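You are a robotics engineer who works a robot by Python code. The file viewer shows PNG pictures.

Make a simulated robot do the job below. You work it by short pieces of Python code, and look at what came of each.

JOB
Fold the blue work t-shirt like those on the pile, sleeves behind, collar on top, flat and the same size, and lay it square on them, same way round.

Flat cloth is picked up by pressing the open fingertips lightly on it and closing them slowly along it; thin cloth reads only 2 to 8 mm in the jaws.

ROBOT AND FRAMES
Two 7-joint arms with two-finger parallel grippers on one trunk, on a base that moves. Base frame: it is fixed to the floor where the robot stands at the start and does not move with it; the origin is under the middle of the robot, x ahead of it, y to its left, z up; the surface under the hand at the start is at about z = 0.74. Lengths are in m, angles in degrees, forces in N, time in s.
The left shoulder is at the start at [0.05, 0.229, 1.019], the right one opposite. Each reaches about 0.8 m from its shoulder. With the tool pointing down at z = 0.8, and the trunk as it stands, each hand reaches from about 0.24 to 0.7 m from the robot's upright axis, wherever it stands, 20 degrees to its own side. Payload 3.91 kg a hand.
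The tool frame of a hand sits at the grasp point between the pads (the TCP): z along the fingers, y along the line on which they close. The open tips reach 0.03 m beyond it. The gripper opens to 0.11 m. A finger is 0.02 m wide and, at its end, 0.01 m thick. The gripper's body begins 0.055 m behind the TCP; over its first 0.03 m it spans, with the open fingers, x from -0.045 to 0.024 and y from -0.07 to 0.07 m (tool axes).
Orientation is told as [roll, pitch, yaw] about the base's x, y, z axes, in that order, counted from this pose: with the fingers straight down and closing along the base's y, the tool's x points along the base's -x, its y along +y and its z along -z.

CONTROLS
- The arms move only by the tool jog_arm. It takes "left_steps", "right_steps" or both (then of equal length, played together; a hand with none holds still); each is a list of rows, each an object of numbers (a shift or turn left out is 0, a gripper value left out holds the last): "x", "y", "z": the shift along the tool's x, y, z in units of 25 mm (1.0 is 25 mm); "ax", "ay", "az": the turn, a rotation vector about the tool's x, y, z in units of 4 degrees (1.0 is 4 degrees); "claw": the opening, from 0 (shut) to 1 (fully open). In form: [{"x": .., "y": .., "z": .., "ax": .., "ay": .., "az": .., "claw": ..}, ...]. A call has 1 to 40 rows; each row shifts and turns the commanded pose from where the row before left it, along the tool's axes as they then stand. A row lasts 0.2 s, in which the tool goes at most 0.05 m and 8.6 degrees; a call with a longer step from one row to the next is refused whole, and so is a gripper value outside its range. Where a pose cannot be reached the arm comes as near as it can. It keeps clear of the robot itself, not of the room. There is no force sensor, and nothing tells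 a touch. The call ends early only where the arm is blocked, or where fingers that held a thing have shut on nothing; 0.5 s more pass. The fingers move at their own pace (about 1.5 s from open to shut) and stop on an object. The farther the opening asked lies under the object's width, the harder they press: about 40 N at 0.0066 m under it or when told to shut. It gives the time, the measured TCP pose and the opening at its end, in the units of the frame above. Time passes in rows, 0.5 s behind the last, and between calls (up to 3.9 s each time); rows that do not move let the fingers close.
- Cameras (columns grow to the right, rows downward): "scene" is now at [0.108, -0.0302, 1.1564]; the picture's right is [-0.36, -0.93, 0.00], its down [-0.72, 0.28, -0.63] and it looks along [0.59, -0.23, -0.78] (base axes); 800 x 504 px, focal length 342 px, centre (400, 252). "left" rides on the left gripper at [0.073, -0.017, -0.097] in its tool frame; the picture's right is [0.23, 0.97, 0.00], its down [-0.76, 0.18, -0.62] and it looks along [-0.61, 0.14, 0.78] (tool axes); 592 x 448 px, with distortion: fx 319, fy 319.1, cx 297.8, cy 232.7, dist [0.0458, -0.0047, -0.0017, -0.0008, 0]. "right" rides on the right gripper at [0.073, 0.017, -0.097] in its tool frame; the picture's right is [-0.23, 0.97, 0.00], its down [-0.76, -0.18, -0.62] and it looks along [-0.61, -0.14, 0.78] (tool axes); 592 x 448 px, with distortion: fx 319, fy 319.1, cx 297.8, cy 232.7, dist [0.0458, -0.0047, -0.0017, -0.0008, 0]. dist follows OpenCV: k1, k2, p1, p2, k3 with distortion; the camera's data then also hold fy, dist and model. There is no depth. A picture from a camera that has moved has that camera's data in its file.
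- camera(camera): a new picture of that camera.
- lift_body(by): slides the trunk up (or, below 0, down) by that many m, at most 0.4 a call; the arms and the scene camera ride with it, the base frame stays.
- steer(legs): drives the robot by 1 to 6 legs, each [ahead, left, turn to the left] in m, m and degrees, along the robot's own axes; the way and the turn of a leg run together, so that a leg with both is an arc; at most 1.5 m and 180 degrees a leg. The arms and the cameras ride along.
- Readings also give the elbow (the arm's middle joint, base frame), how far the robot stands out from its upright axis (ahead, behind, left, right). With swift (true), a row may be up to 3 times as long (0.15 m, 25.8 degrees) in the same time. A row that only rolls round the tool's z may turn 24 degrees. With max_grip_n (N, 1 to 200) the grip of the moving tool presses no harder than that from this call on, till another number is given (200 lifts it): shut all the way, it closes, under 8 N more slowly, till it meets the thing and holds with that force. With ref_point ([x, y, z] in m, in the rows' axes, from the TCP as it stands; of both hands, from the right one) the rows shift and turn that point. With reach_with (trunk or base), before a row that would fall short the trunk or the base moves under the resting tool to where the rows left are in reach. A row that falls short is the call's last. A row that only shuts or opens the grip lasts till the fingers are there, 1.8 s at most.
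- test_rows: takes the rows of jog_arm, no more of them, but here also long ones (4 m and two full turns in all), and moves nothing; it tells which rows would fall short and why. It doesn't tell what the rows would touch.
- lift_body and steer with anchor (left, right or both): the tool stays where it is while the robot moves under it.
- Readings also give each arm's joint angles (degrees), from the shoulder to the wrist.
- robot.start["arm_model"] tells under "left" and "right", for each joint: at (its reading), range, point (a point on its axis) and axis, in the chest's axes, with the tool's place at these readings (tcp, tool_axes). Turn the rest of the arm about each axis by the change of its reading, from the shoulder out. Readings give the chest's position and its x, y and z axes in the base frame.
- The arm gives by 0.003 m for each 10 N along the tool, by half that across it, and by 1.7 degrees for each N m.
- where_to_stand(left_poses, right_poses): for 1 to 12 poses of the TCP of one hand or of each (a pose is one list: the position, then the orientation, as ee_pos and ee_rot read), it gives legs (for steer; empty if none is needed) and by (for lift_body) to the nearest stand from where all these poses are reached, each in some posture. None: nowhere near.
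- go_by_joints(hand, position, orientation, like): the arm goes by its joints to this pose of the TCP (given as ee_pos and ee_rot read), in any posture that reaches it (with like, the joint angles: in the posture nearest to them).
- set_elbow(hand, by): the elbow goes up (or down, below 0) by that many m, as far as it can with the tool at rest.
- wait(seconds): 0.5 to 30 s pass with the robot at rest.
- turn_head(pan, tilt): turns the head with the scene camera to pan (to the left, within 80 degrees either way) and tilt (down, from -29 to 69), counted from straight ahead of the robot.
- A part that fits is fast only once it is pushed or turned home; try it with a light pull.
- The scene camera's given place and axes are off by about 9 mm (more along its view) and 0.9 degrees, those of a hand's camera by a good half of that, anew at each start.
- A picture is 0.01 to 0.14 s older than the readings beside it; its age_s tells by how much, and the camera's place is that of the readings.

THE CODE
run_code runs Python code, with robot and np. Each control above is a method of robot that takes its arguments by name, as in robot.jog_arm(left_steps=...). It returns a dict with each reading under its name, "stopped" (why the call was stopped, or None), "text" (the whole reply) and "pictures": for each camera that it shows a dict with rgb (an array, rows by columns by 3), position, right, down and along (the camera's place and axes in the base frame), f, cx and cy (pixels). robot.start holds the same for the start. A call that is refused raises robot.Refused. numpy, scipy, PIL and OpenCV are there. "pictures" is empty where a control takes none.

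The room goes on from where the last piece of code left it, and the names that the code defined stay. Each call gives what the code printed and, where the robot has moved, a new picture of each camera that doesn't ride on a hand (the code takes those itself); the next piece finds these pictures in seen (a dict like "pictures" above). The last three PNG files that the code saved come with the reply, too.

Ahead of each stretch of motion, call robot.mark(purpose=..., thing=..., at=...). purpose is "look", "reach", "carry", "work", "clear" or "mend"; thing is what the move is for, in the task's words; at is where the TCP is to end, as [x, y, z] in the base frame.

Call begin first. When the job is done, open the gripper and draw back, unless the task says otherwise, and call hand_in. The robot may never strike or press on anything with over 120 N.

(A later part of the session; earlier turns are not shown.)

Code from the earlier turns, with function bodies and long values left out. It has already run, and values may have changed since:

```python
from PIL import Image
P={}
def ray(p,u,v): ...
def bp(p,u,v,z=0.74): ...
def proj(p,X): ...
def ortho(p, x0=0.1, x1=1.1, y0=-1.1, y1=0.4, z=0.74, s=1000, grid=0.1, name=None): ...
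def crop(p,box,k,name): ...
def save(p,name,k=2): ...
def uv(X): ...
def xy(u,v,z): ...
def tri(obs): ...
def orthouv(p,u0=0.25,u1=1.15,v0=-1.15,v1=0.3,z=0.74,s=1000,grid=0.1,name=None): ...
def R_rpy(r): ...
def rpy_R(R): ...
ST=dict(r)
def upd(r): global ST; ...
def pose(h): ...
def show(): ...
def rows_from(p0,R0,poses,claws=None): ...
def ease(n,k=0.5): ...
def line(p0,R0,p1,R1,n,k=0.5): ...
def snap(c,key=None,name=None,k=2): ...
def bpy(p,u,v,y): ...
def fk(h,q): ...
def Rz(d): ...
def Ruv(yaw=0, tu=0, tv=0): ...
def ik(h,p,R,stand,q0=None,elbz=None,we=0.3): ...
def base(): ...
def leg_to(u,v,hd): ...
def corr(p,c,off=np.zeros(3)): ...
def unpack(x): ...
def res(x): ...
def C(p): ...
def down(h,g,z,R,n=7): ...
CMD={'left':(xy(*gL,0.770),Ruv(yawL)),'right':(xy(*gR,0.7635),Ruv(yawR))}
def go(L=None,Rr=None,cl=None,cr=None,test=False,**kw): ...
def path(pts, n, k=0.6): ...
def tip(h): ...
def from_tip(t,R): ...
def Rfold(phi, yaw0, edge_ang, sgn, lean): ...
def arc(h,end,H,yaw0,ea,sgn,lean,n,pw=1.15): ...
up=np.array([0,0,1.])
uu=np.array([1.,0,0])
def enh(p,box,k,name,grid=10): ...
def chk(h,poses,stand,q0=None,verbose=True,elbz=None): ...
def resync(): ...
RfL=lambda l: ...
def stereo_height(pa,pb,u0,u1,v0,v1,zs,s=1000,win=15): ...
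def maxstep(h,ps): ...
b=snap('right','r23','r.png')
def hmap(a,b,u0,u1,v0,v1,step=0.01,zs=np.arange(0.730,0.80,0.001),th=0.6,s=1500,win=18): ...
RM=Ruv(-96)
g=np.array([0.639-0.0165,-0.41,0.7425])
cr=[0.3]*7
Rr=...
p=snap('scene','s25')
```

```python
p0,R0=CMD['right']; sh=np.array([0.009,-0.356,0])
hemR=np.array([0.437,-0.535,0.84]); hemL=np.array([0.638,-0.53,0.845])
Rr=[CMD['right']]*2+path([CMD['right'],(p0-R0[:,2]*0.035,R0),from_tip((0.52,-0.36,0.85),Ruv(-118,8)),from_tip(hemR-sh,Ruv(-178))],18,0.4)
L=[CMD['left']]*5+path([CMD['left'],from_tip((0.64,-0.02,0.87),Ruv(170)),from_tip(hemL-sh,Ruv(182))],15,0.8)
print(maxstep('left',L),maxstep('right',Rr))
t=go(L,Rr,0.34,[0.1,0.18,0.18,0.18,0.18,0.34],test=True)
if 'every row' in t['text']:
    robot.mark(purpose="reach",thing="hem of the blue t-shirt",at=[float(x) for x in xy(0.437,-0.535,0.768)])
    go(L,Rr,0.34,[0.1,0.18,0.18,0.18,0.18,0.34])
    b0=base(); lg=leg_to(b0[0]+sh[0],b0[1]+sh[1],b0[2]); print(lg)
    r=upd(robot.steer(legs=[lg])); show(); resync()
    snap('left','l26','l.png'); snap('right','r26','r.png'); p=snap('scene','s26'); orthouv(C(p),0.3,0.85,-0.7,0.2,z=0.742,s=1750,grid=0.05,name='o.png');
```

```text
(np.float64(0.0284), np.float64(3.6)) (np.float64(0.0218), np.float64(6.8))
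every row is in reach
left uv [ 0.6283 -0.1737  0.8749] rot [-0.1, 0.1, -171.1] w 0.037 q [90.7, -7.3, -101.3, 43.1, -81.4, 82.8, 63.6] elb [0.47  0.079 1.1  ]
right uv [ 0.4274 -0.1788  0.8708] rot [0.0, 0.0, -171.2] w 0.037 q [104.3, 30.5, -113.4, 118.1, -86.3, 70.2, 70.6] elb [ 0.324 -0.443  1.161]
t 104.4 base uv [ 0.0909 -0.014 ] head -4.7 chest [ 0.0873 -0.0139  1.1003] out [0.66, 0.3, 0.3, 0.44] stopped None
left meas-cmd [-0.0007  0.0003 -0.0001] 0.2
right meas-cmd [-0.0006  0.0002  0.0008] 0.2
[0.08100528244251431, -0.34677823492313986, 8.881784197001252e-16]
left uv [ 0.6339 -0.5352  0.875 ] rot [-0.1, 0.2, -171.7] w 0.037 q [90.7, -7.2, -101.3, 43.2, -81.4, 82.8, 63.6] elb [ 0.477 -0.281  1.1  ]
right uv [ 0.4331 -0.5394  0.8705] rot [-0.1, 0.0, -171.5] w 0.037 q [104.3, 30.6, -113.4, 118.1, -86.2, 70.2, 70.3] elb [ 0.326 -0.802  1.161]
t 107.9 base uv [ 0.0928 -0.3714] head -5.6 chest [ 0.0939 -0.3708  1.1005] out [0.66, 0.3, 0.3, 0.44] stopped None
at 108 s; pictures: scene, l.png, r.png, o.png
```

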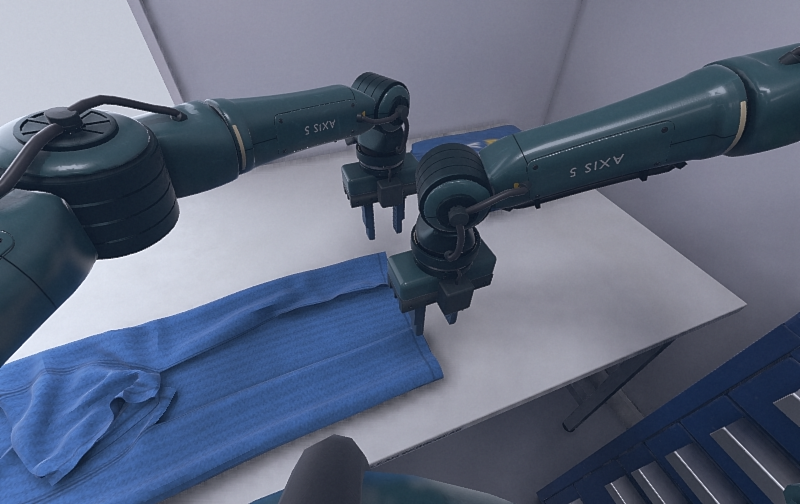

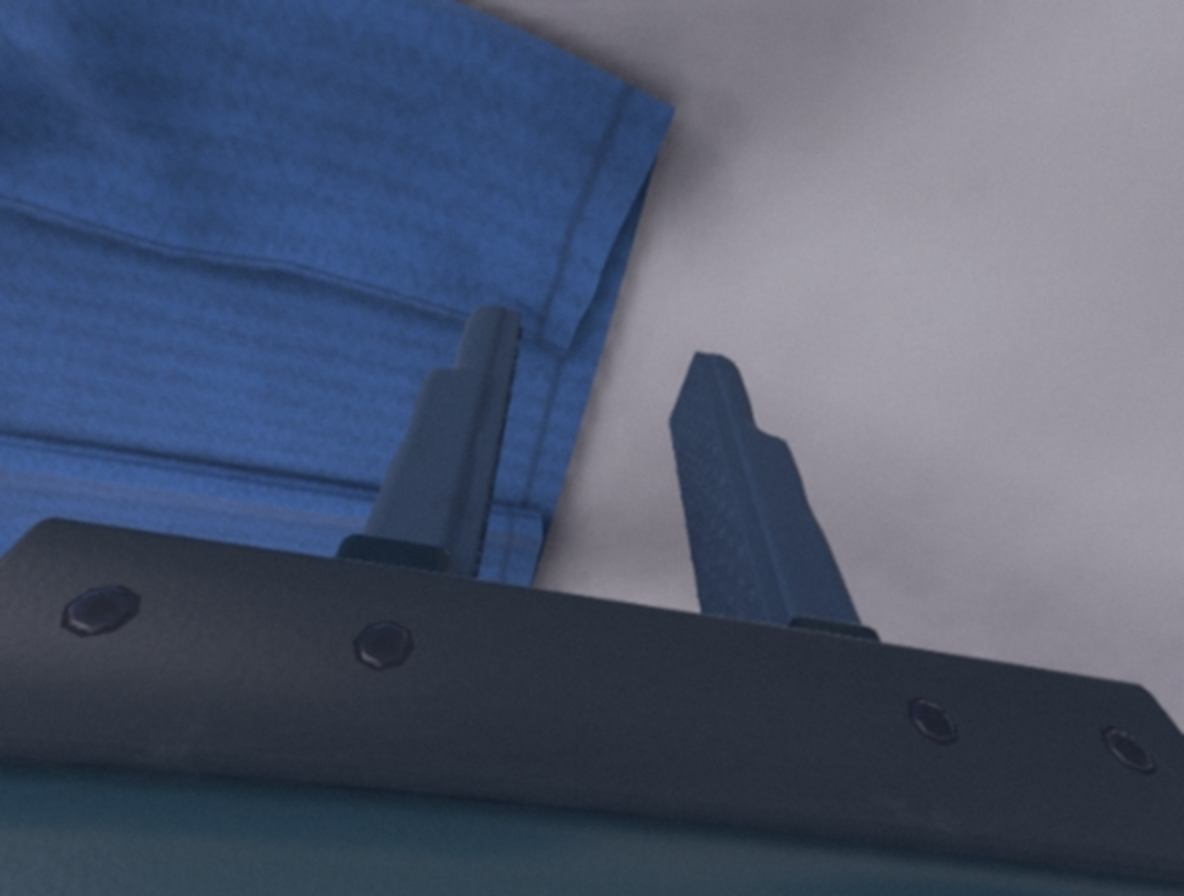

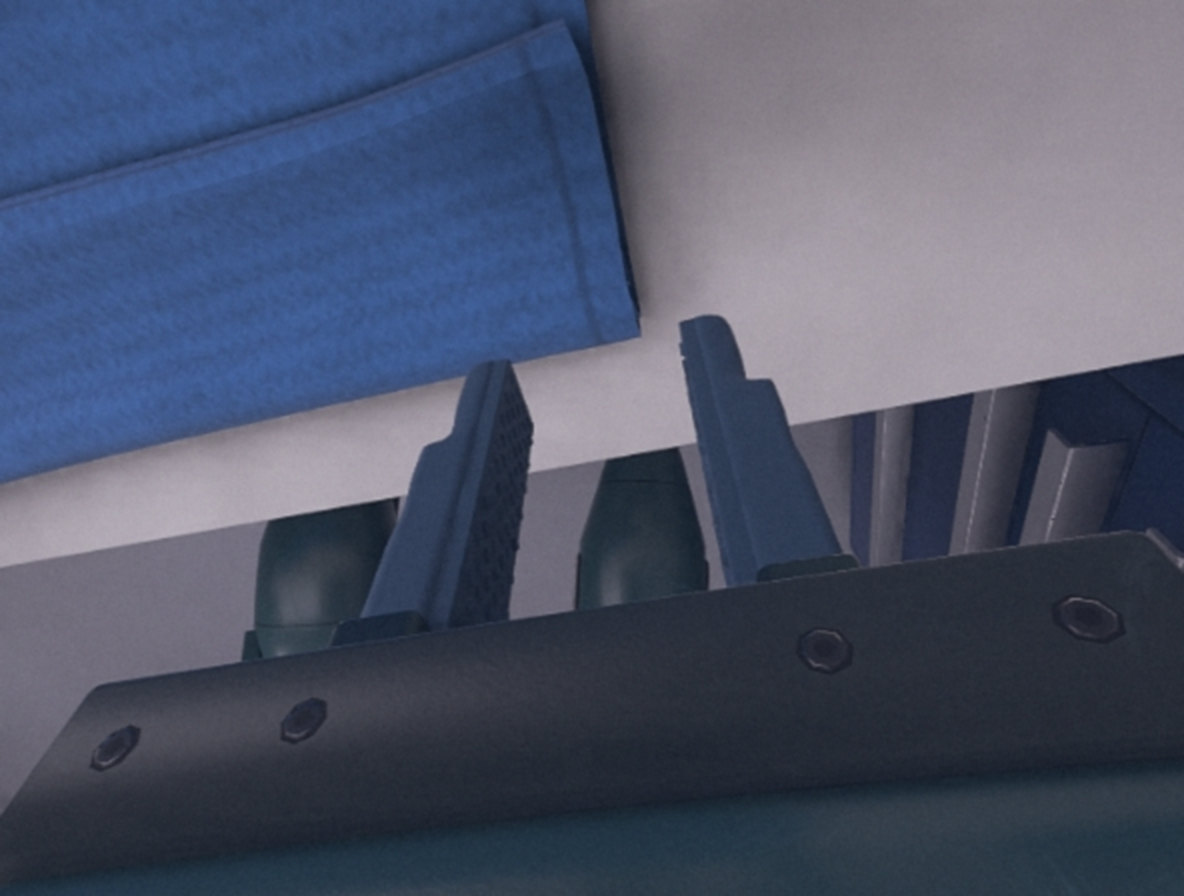

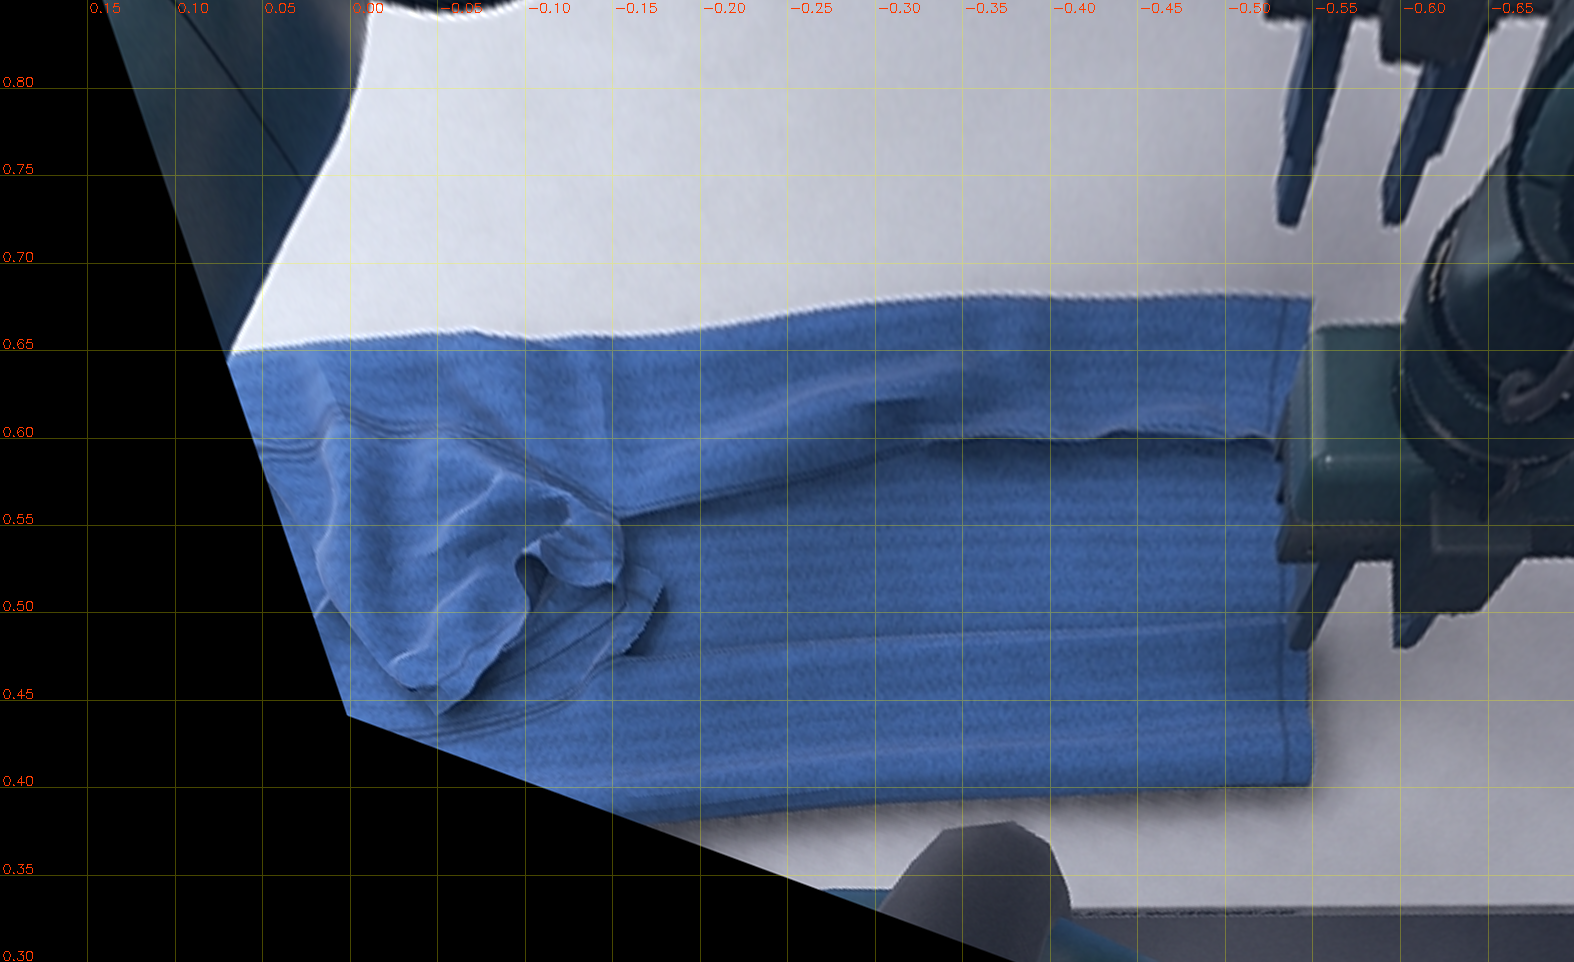

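```python
a=orthouv(C(P['l26']),0.56,0.70,-0.6,-0.46,z=0.742,s=5000,grid=0.02); b=orthouv(C(P['r26']),0.38,0.52,-0.6,-0.46,z=0.739,s=5000,grid=0.02)
Image.fromarray(np.hstack([a,b])).save('o.png')
hmap(P['s25'],P['s26'],0.36,0.70,-0.56,0.08,step=0.02,s=1000,win=15)
```

```text
Traceback (most recent call last):
  File "code51", line 3, in <module>
    Image.fromarray(np.hstack([a,b])).save('o.png')
                    ~~~~~~~~~^^^^^^^
ValueError: all the input array dimensions except for the concatenation axis must match exactly, but along dimension 0, the array at index 0 has size 699 and the array at index 1 has size 700
at 108 s; pictures: none, as the robot has not moved
```

```python
Image.fromarray(np.hstack([a[:699,:699],b[:699,:699]])).save('o.png')
hmap(P['s25'],P['s26'],0.36,0.70,-0.56,0.08,step=0.02,s=1000,win=15)
```

```text
0.06  0.04  0.02  0.00 -0.02 -0.04 -0.06 -0.08 -0.10 -0.12 -0.14 -0.16 -0.18 -0.20 -0.22 -0.24 -0.26 -0.28 -0.30 -0.32 -0.34 -0.36 -0.38 -0.40 -0.42 -0.44 -0.46 -0.48 -0.50 -0.52 -0.54
0.68     .     .     1     1     3     6     7     3     1     .    -2     2     3     9    13    14    18    21    22    24    25    26    -5    -5    -5     .     .     .     .     .     .
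0.66     .     .    17    22    24    25    27    14     5    22    23    23    25    27    30    30    32    37    44    43    44    13     .     9     .     .     .     .     .     .     .
0.64     .    19    27    38    42    43    47    48    11    13    45    47    43    33    35    34    33    38    49    59    51    33     .     .    14     .     .     .     .     .     .
0.62     .     .    35    44    57    52    64    65     .    27    60    65    50    39    40    43    20    28    56    59    57     8    -5     .     .     .     .     .     .     .     .
0.60     .     .     .    54    60    61    63    65    21     .    63    65    64    57     .    23     .    37    36    32    12    15    -5     .     .     .    -5     .     .     .     .
0.58     .     .     .     .     .     .     .    14    15    14     .     .     .     .     .     .     .    14    14    51    21    21    17     .    29    24     .     .     .     .     .
0.56     .     .     .     .     .     .    22    22    21    19     .     .    21    23    19    19    22    26     .     3    40    45     4     .     .     .     .     .     .     .     .
0.54     .     .     .     .     .     .    20    25    28    29    24    14    24    25    27    26     .     .     .     .     .     .     .     .     .     .     .     .     .     .     .
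0.52     .     .    26     .     .    15    24    19     .     .     .    22     .    27    41    34     .    41     .     .    48     .     .     .     .     .     .     .     .     3     .
0.50     .     .     .    18     .     .    20    21     .     .    14     .    10     .     .    54     .    55     .    55     .     .     .     .     .     .     .     .     .     .     .
0.48     .     .     .     .    20     .     .    23    24    17    15    14    11     .     .    26    25    25    33    34     .     .     .    14    27     .     .    29     .     .    10
0.46     .     .     .     .    18    21    26    25    24     .     .     .     9    17    47    41    47    47    54    55    49    62    50    58    59    56    52     .     .     8     .
0.44     .     .     .     .     .     .     .    24    16    13    10     .     .     .    23     .     .    60     .     .    44     .    38     .     .     .     .     .     .     .     .
0.42     .     .     .     .     .     .     .     .     .     .     .     .     .     .     .     .     .    31     .     .    31    30     .     .     .     .     .     .     .     .    21
0.40     .     .     .     .     .     .     .     .     .     .     .     .    38    30    38    44    44    22    50    64    22    11    62    21    19     1    -2    10     .    20    16
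0.38     .     .     .     .     .     .     .     .     .     .     .     .     .     .    29    34    35    30    41    49    48    62    62    50    58    42     0    -5    -5    -5    -5
at 108 s; pictures: o.png
```

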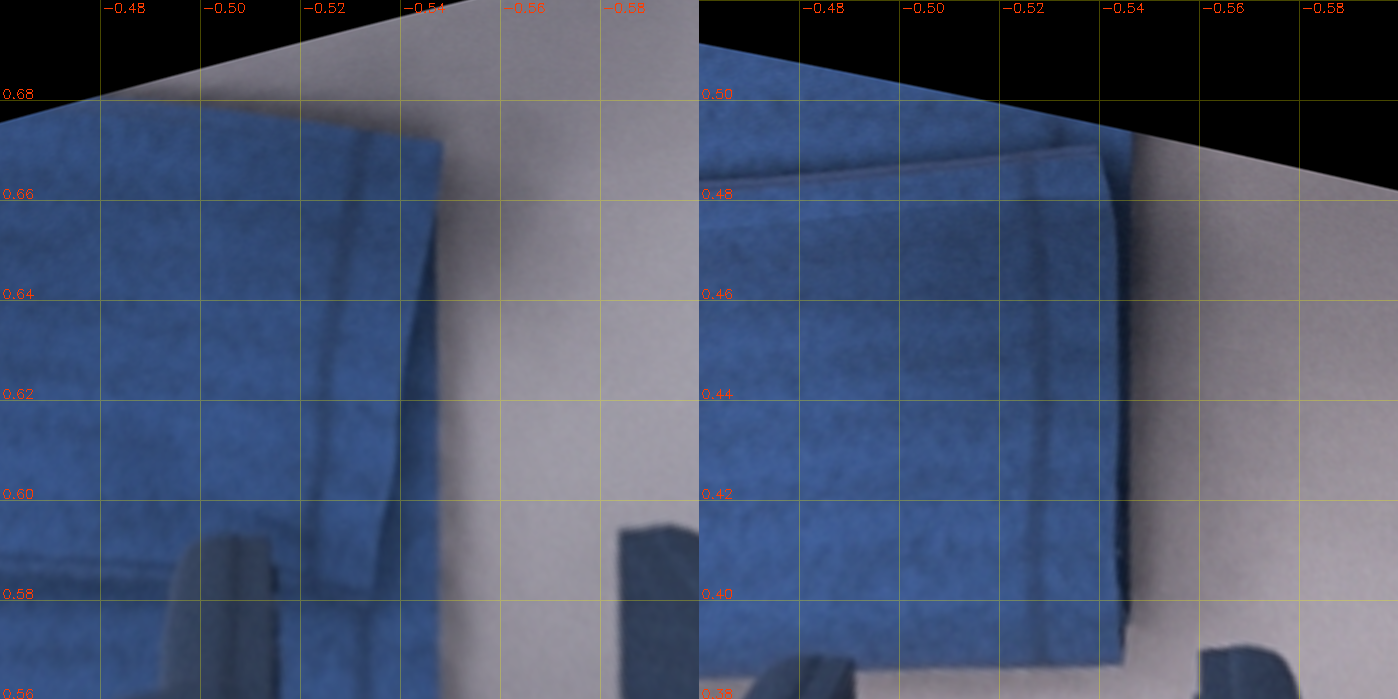

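```python
RLh=Ruv(181,5,0); RRh=Ruv(-180)
L=path([CMD['left'],from_tip((0.636,-0.527,0.78),RLh),from_tip((0.636,-0.527,0.7435),RLh)],7,0.9)
Rr=path([CMD['right'],from_tip((0.435,-0.526,0.775),RRh),from_tip((0.435,-0.526,0.737),RRh)],7,0.9)
t=go(L,Rr,0.30,0.30,test=True)
if 'every row' in t['text']:
    robot.mark(purpose="reach",thing="hem of the blue t-shirt",at=[float(x) for x in Rr[-1][0]])
    go(L,Rr,0.30,0.30)
    snap('left','l27','l.png'); snap('right','r27','r.png')
```

```text
every row is in reach
left uv [ 0.6331 -0.5266  0.7765] rot [-0.1, 5.0, -171.8] w 0.0332 q [81.6, -7.1, -107.4, 44.1, -88.9, 70.7, 66.7] elb [ 0.474 -0.278  1.052]
right uv [ 0.4348 -0.5249  0.7718] rot [0.1, 0.1, -173.0] w 0.0332 q [92.6, 23.9, -120.5, 110.9, -98.9, 61.8, 76.1] elb [ 0.353 -0.775  1.106]
t 109.7 base uv [ 0.0928 -0.3712] head -5.6 chest [ 0.0927 -0.3702  1.1029] out [0.64, 0.3, 0.3, 0.41] stopped None
left meas-cmd [-0.0002  0.0004  0.0031] 0.3
right meas-cmd [-0.0002  0.0011  0.0048] 0.1
at 110 s; pictures: scene, l.png, r.png
```

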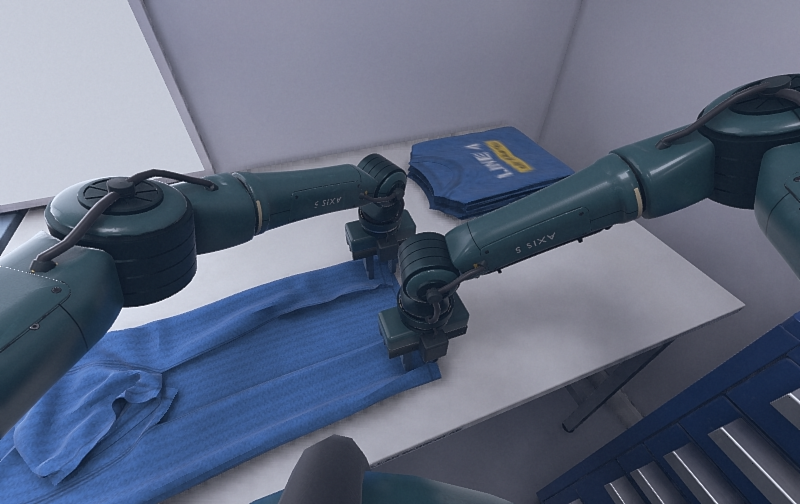

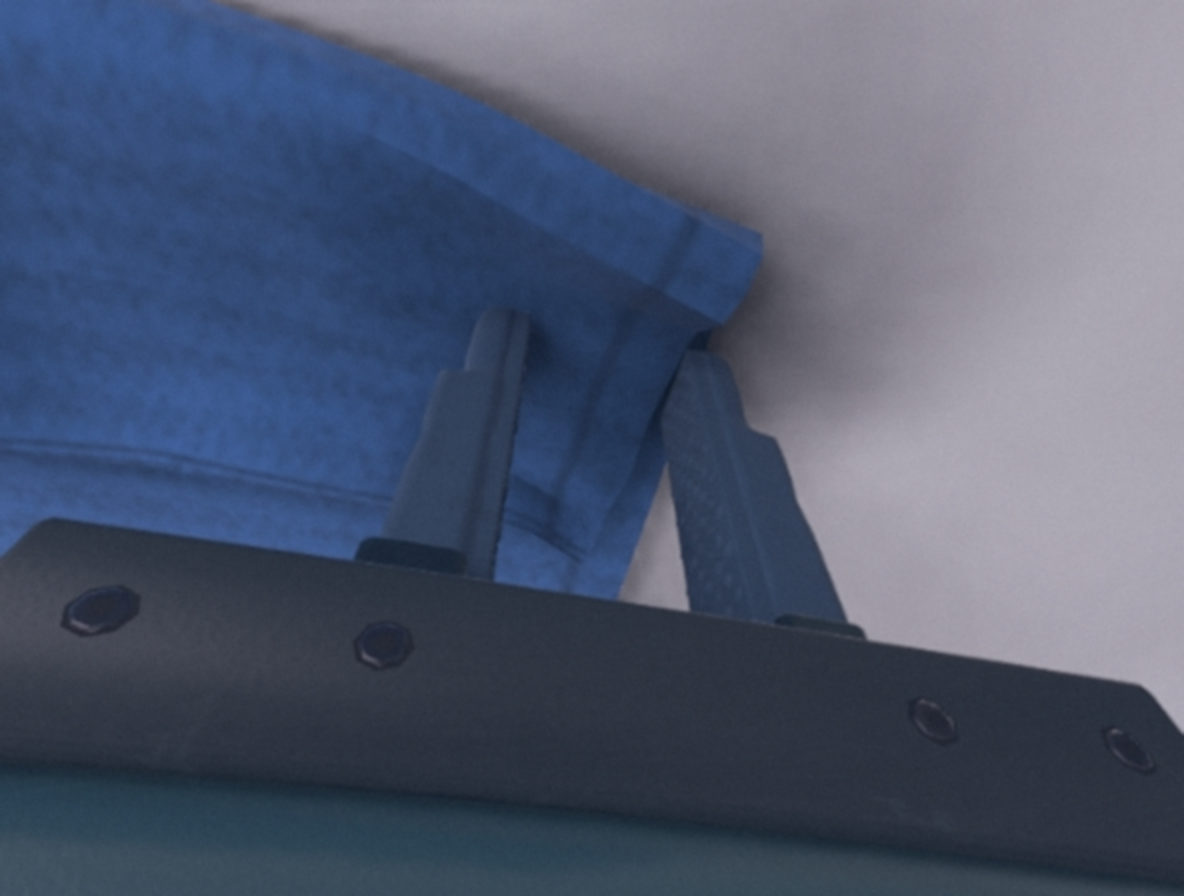

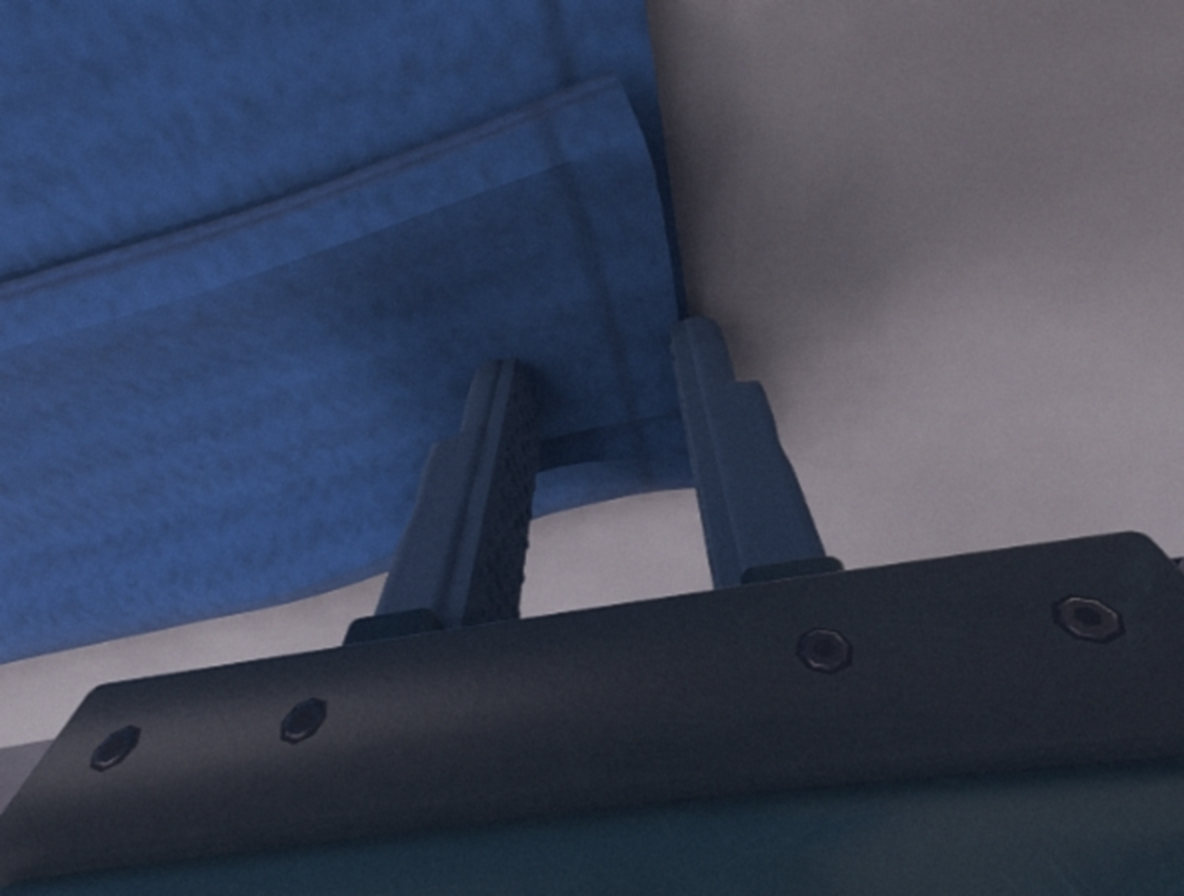

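```python
cl=[0.25,0.205,0.16,0.12,0.08,0.0,0.0]
pR=(CMD['right'][0]+up*0.001,CMD['right'][1])
go([CMD['left']]*7,[pR]*7,cl,cl)
snap('left','l28','l.png'); snap('right','r28','r.png'); p=snap('scene','s28'); enh(p,(280,230,480,410),6,'c.png')
```

```text
left uv [ 0.633  -0.5273  0.7769] rot [0.0, 5.1, -172.2] w 0.0089 q [81.8, -6.9, -107.3, 44.7, -89.0, 70.7, 66.7] elb [ 0.475 -0.278  1.053]
right uv [ 0.4361 -0.5248  0.7726] rot [0.0, -0.1, -172.8] w 0.0076 q [92.7, 24.0, -120.3, 110.8, -98.5, 62.0, 75.6] elb [ 0.353 -0.775  1.106]
t 112.4 base uv [ 0.0929 -0.3712] head -5.6 chest [ 0.0934 -0.3701  1.1025] out [0.64, 0.3, 0.3, 0.41] stopped stopped in row 5 (left hand): the held thing left the tool; the commanded pose is now the measured one
left meas-cmd [-0.0004 -0.0003  0.0035] 0.2
right meas-cmd [0.0011 0.0012 0.0046] 0.2
at 112 s; pictures: scene, l.png, r.png, c.png
```

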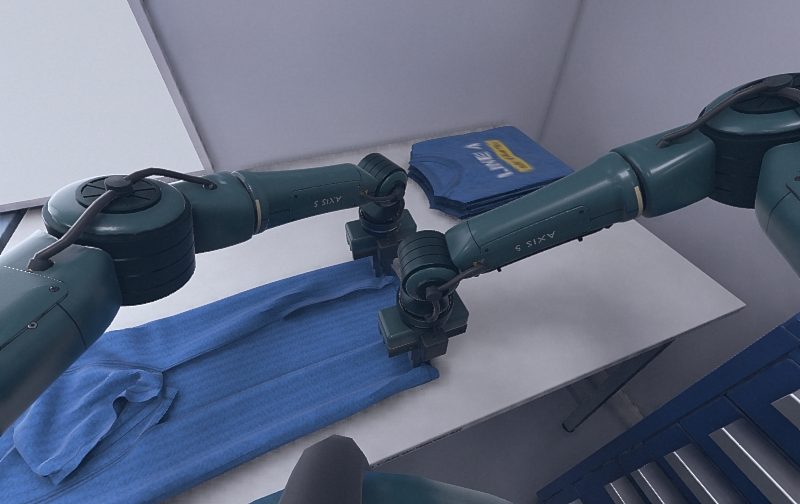

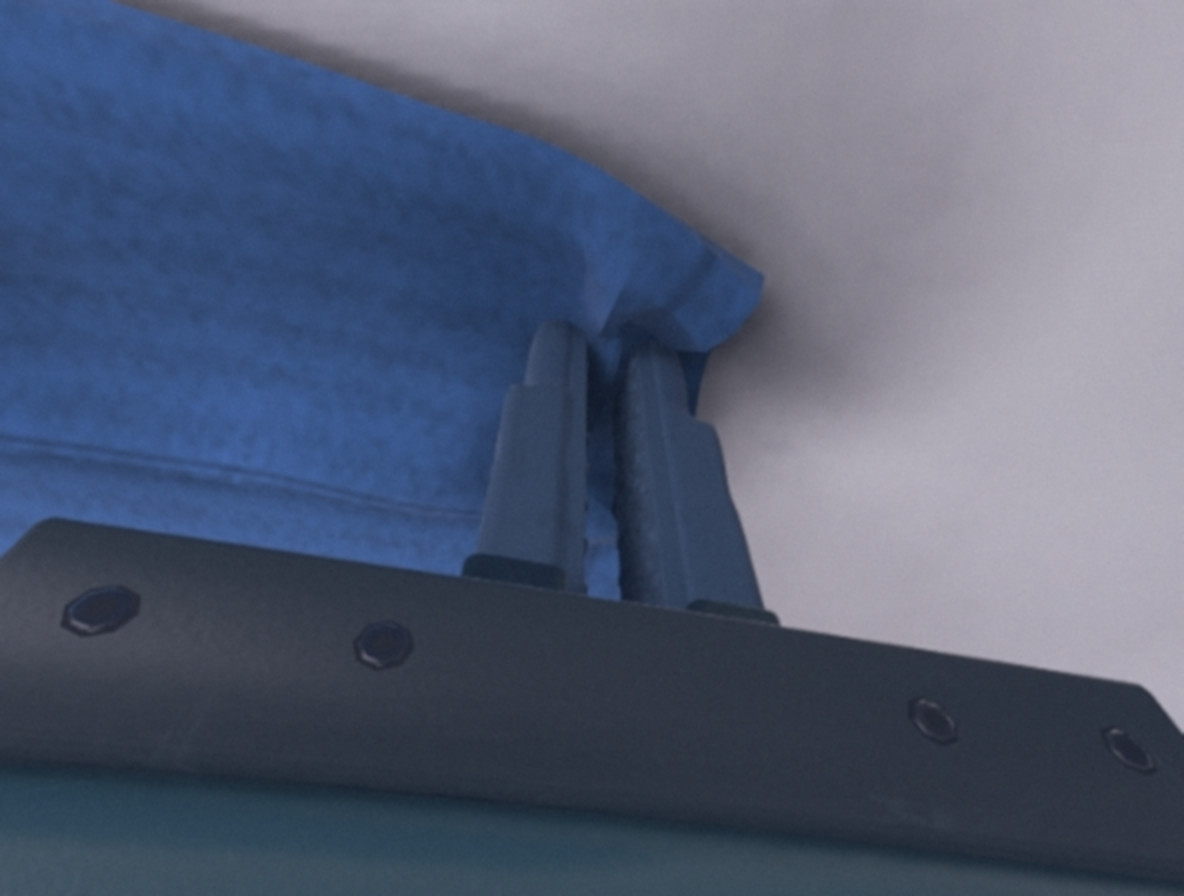

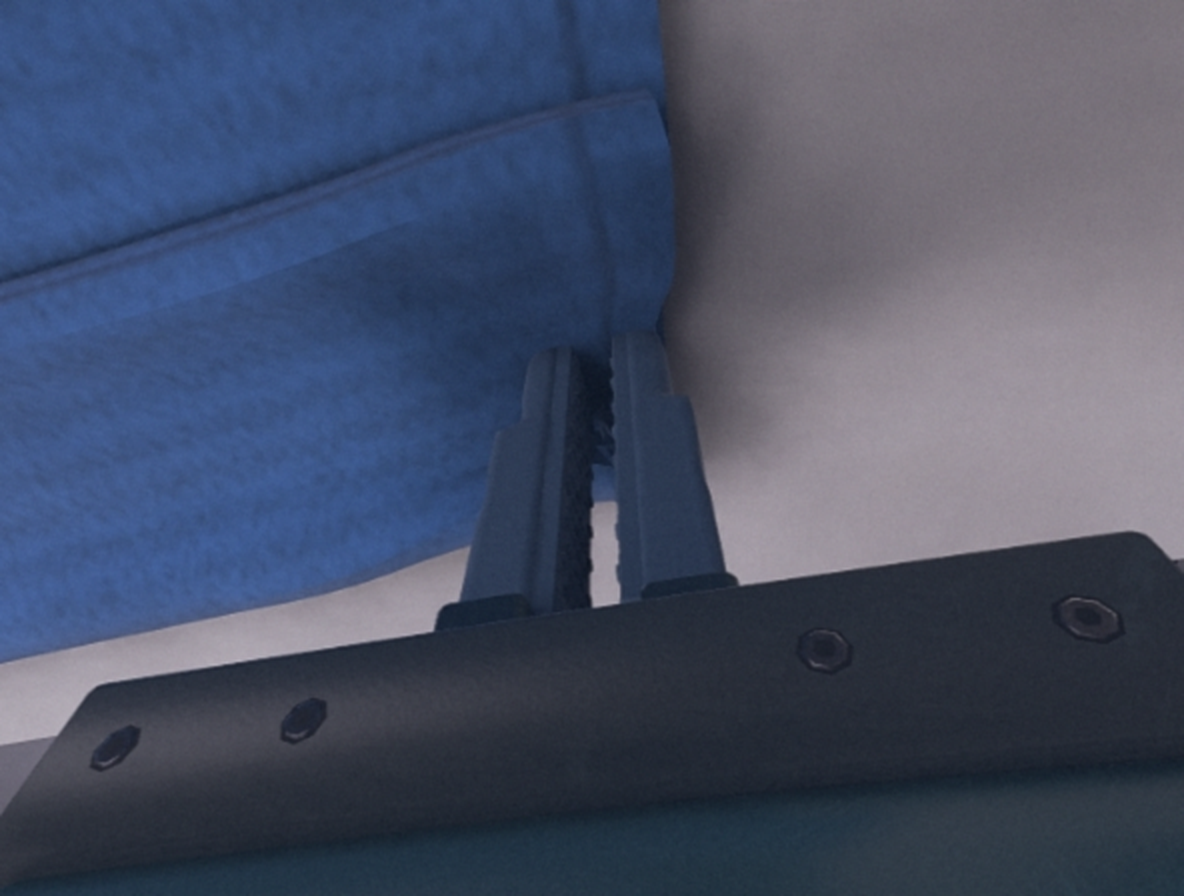

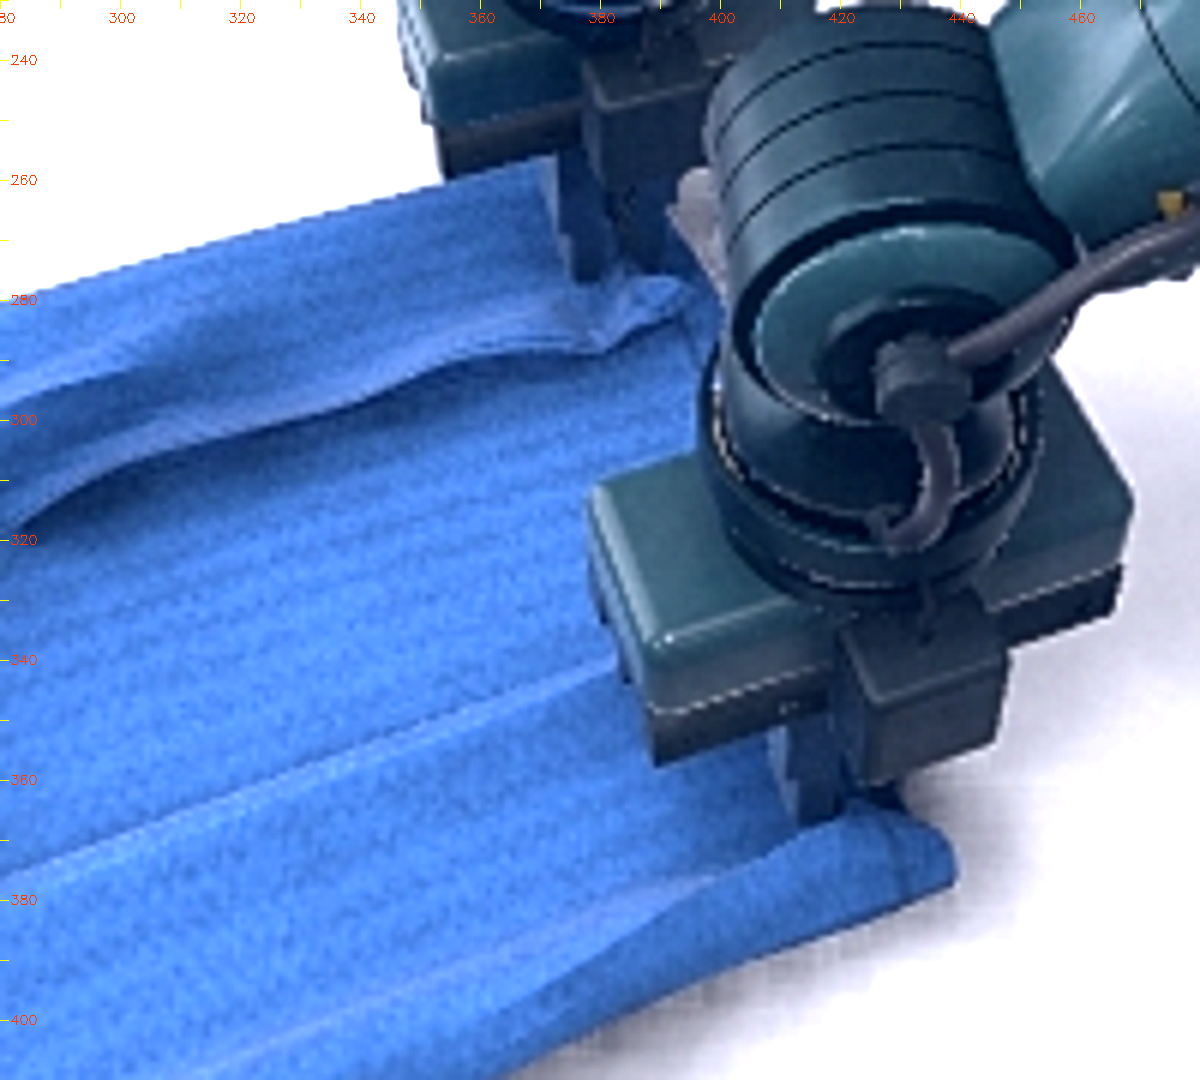

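```python
resync()
pL=(CMD['left'][0]-up*0.002,CMD['left'][1]); pR=(CMD['right'][0]-up*0.002,CMD['right'][1])
go([pL]*3,[pR]*3,[None,0.0,0.0],[None,0.0,0.0])
if min(ST['left_gripper_width'],ST['right_gripper_width'])>0.0012:
    tL=tip('left'); tR=tip('right')
    L=path([CMD['left'],from_tip(tL+np.array([0,0.002,0.015]),RLh),from_tip(tL+np.array([0,0.012,0.045]),RLh)],5)
    Rr=path([CMD['right'],from_tip(tR+np.array([0,0.002,0.015]),RRh),from_tip(tR+np.array([0,0.012,0.045]),RRh)],5)
    robot.mark(purpose="work",thing="blue t-shirt: fold the hem up to the shoulders",at=[float(x) for x in Rr[-1][0]])
    go(L,Rr)
snap('left','l29','l.png'); snap('right','r29','r.png'); p=snap('scene','s29'); enh(p,(280,210,480,410),6,'c.png')
```

```text
left uv [ 0.6332 -0.5272  0.7764] rot [-0.1, 5.2, -172.1] w 0.0035 q [81.7, -7.0, -107.4, 44.5, -89.1, 70.6, 66.8] elb [ 0.474 -0.278  1.053]
right uv [ 0.4363 -0.5242  0.772 ] rot [0.1, 0.1, -172.8] w 0.0019 q [92.6, 23.9, -120.3, 110.7, -98.8, 61.9, 75.8] elb [ 0.353 -0.775  1.106]
t 113.4 base uv [ 0.0929 -0.3711] head -5.6 chest [ 0.0931 -0.3699  1.1028] out [0.64, 0.3, 0.3, 0.41] stopped None
left meas-cmd [0.0002 0.0001 0.0015] 0.2
right meas-cmd [0.0002 0.0006 0.0014] 0.2
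left uv [ 0.6335 -0.5153  0.8186] rot [0.0, 5.2, -172.1] w 0.0032 q [86.9, -2.1, -105.9, 53.4, -88.0, 73.7, 69.7] elb [ 0.487 -0.254  1.081]
right uv [ 0.4359 -0.5122  0.8146] rot [0.1, -0.1, -172.8] w 0.0019 q [96.8, 23.7, -116.3, 113.4, -93.6, 66.0, 76.3] elb [ 0.354 -0.773  1.128]
t 115.4 base uv [ 0.0929 -0.3711] head -5.6 chest [ 0.0939 -0.3702  1.1027] out [0.64, 0.3, 0.3, 0.4] stopped None
left meas-cmd [ 0.0005 -0.0001 -0.0013] 0.2
right meas-cmd [-0.0001  0.0005 -0.001 ] 0.2
at 116 s; pictures: scene, l.png, r.png, c.png
```

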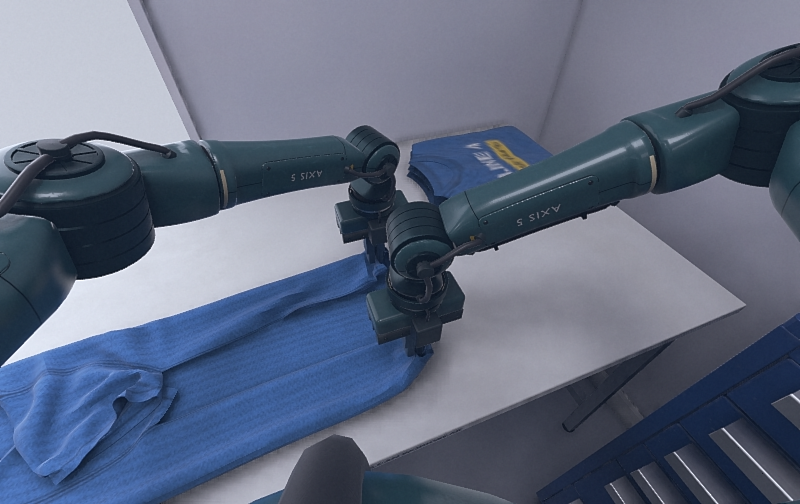

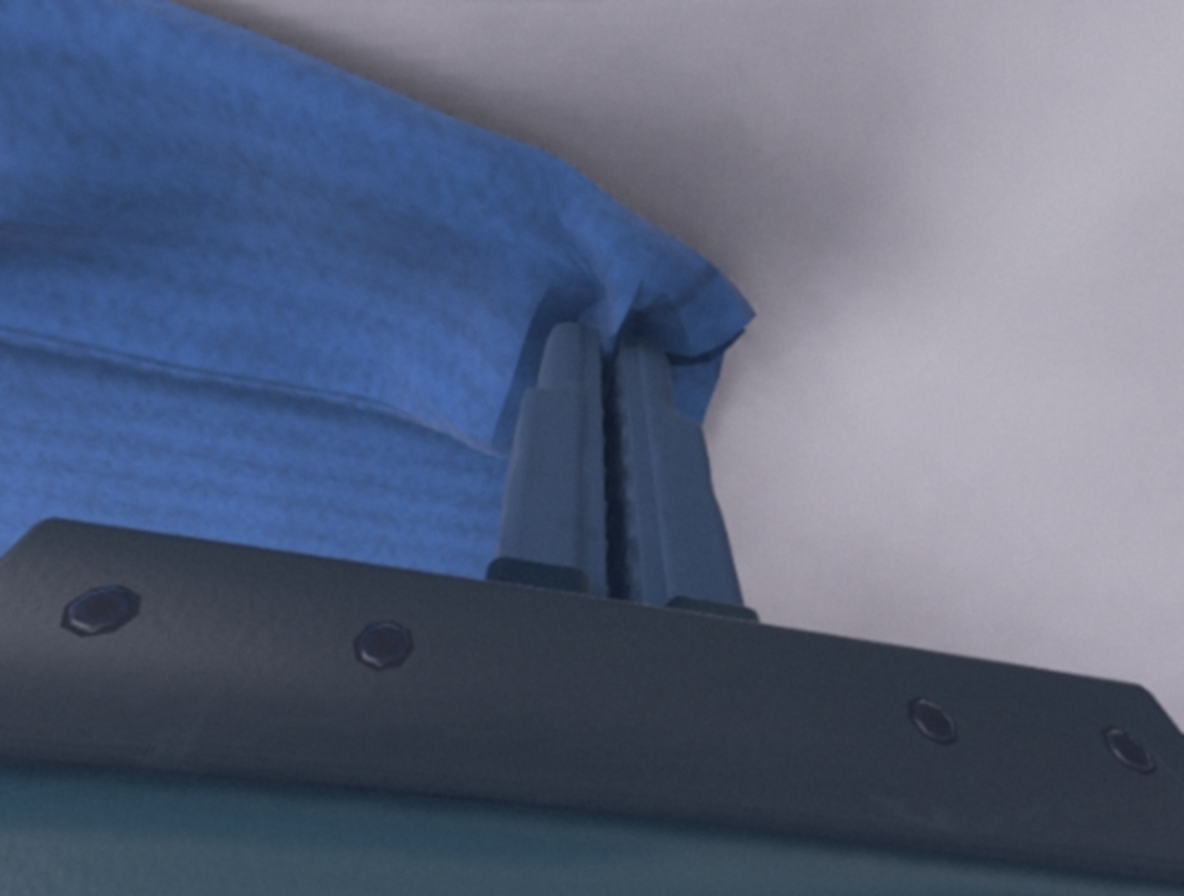

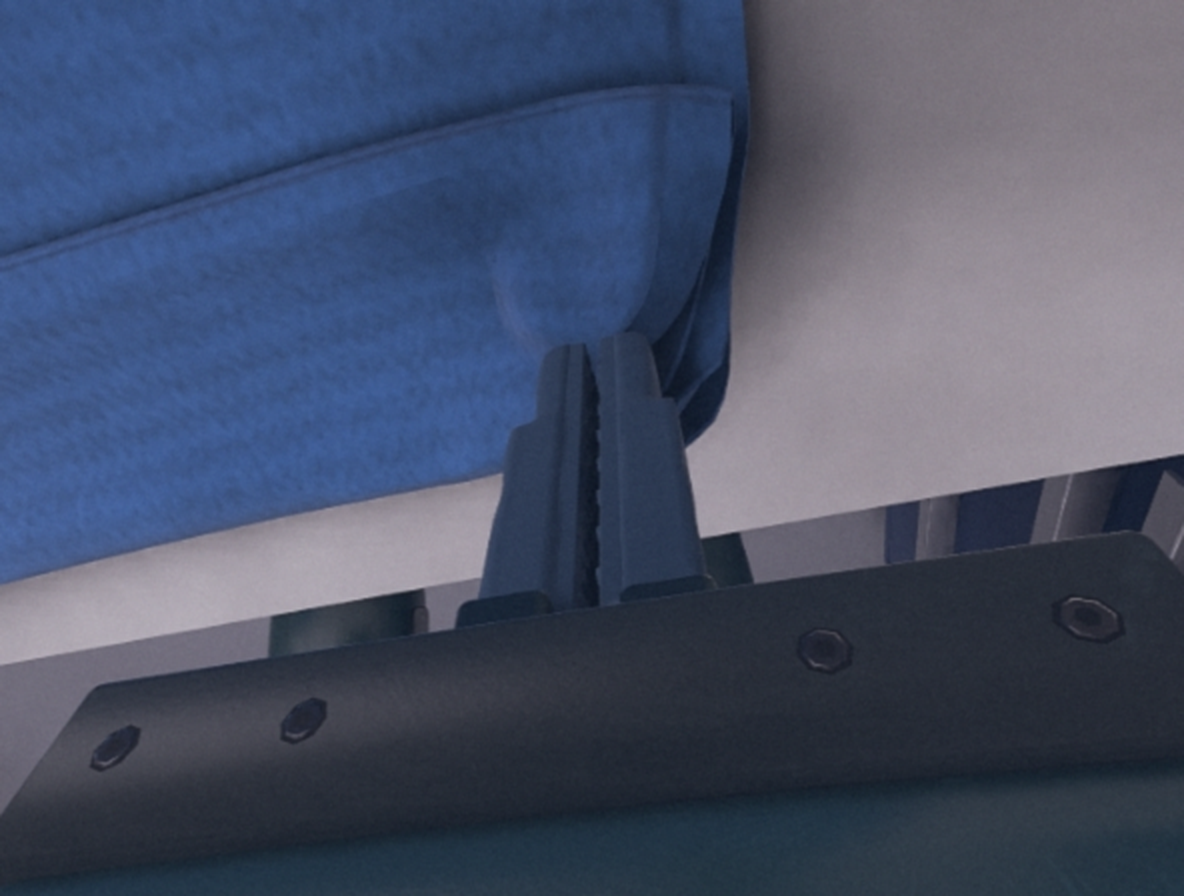

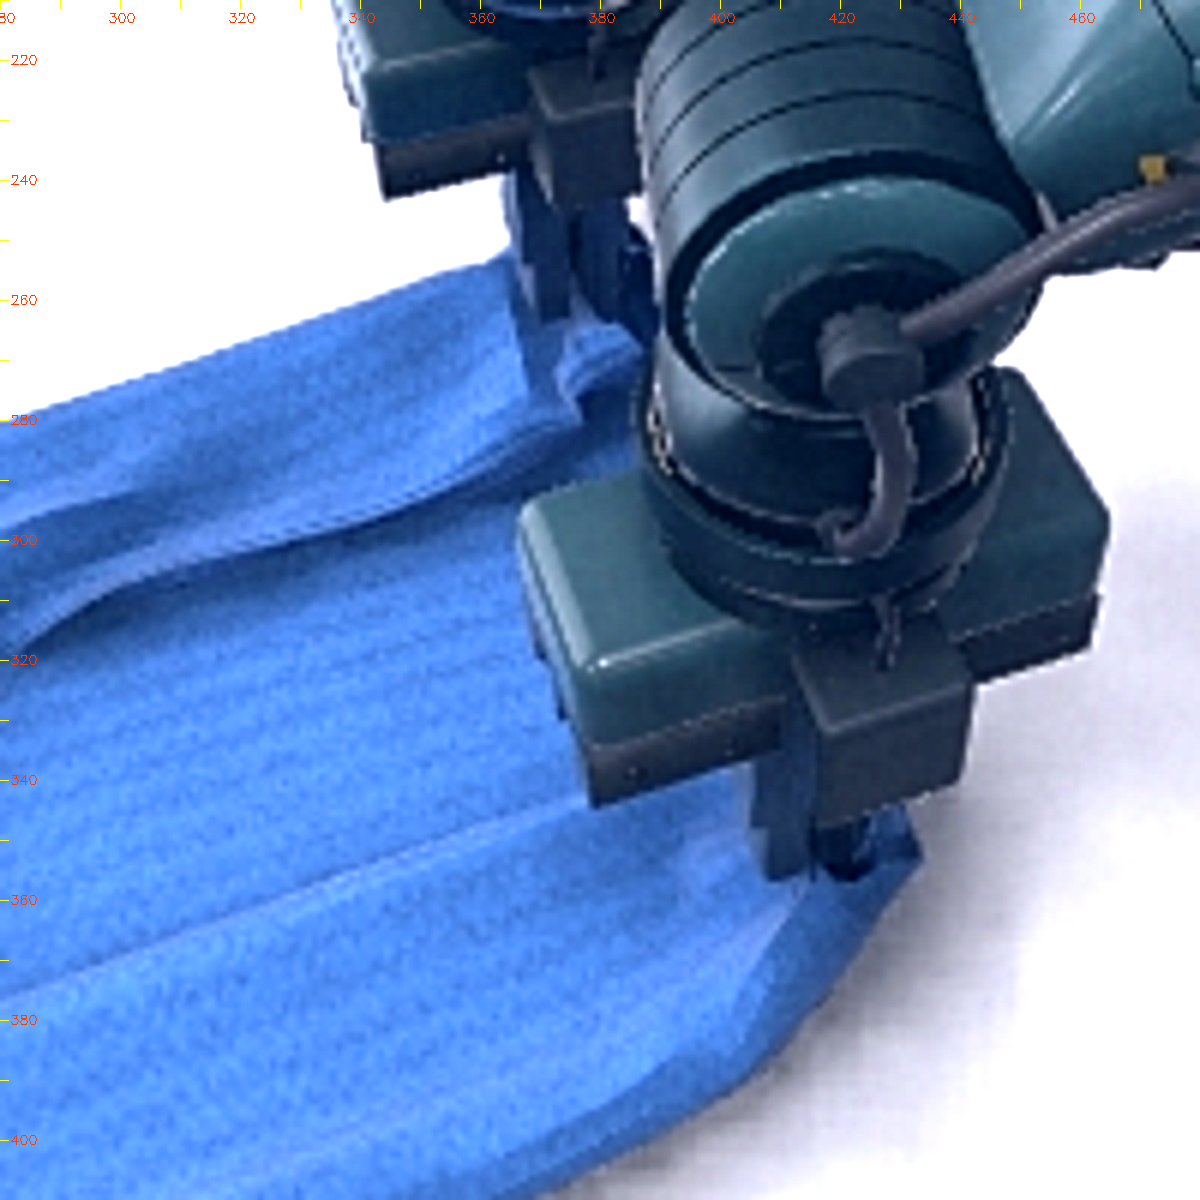

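```python
def hf(v,h,lean,du,tl=5): return from_tip((0.636+du,v,0.7455+h),Ruv(181,tl,-lean)),from_tip((0.436+du,v+0.002,0.7405+h),Ruv(-180,0,-lean))
W=[hf(-0.465,0.125,0,-0.003),hf(-0.37,0.212,3,-0.007),hf(-0.25,0.265,10,-0.01)]
L=path([CMD['left']]+[w[0] for w in W],14,0.7); Rr=path([CMD['right']]+[w[1] for w in W],14,0.7)
print(maxstep('left',L),maxstep('right',Rr))
t=go(L,Rr,test=True)
if 'every row' in t['text']:
    robot.mark(purpose="work",thing="blue t-shirt: fold the hem up to the shoulders",at=[float(x) for x in Rr[-1][0]])
    go(L,Rr)
    snap('left','l30','l.png'); snap('right','r30','r.png'); p=snap('scene','s30','s.png')
```

```text
(np.float64(0.0366), np.float64(1.6)) (np.float64(0.0366), np.float64(1.6))
right hand would fall short: row 13, 14 (row 13: joint 2 at its end (1 is at the shoulder); short by 0.005 m and 0.0 degrees; no clear posture reaches the last pose from here; it does with the base 0.071 m ahead and 0.071 to the left and the trunk moved by -0.15; with reach_with the robot looks for a place from which the rows are in reach)
at 116 s; pictures: scene
```

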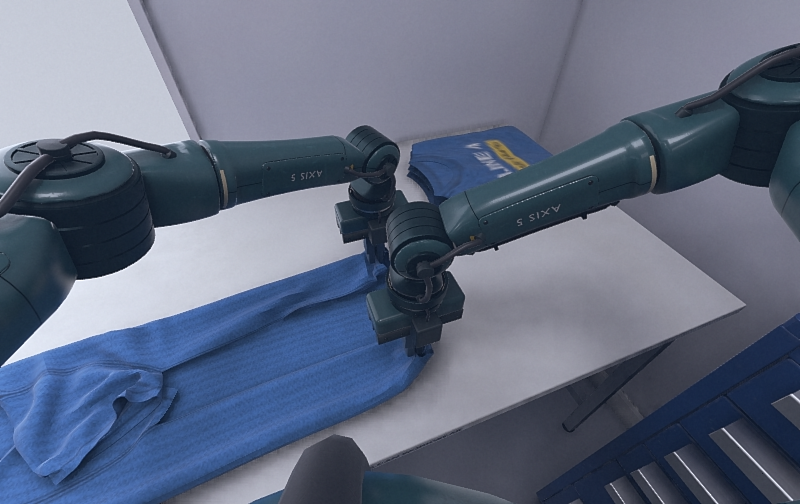

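```python
import inspect
show()
print(base())
p=snap('scene','s_now','s_now.png')
```

```text
left uv [ 0.6335 -0.5153  0.8186] rot [0.0, 5.2, -172.1] w 0.0032 q [86.9, -2.1, -105.9, 53.4, -88.0, 73.7, 69.7] elb [ 0.487 -0.254  1.081]
right uv [ 0.4359 -0.5122  0.8146] rot [0.1, -0.1, -172.8] w 0.0019 q [96.8, 23.7, -116.3, 113.4, -93.6, 66.0, 76.3] elb [ 0.354 -0.773  1.128]
t 115.4 base uv [ 0.0929 -0.3711] head -5.6 chest [ 0.0939 -0.3702  1.1027] out [0.64, 0.3, 0.3, 0.4] stopped None
(np.float64(0.09286848563987998), np.float64(-0.3710838239198192), -12.6)
at 116 s; pictures: s_now.png
```

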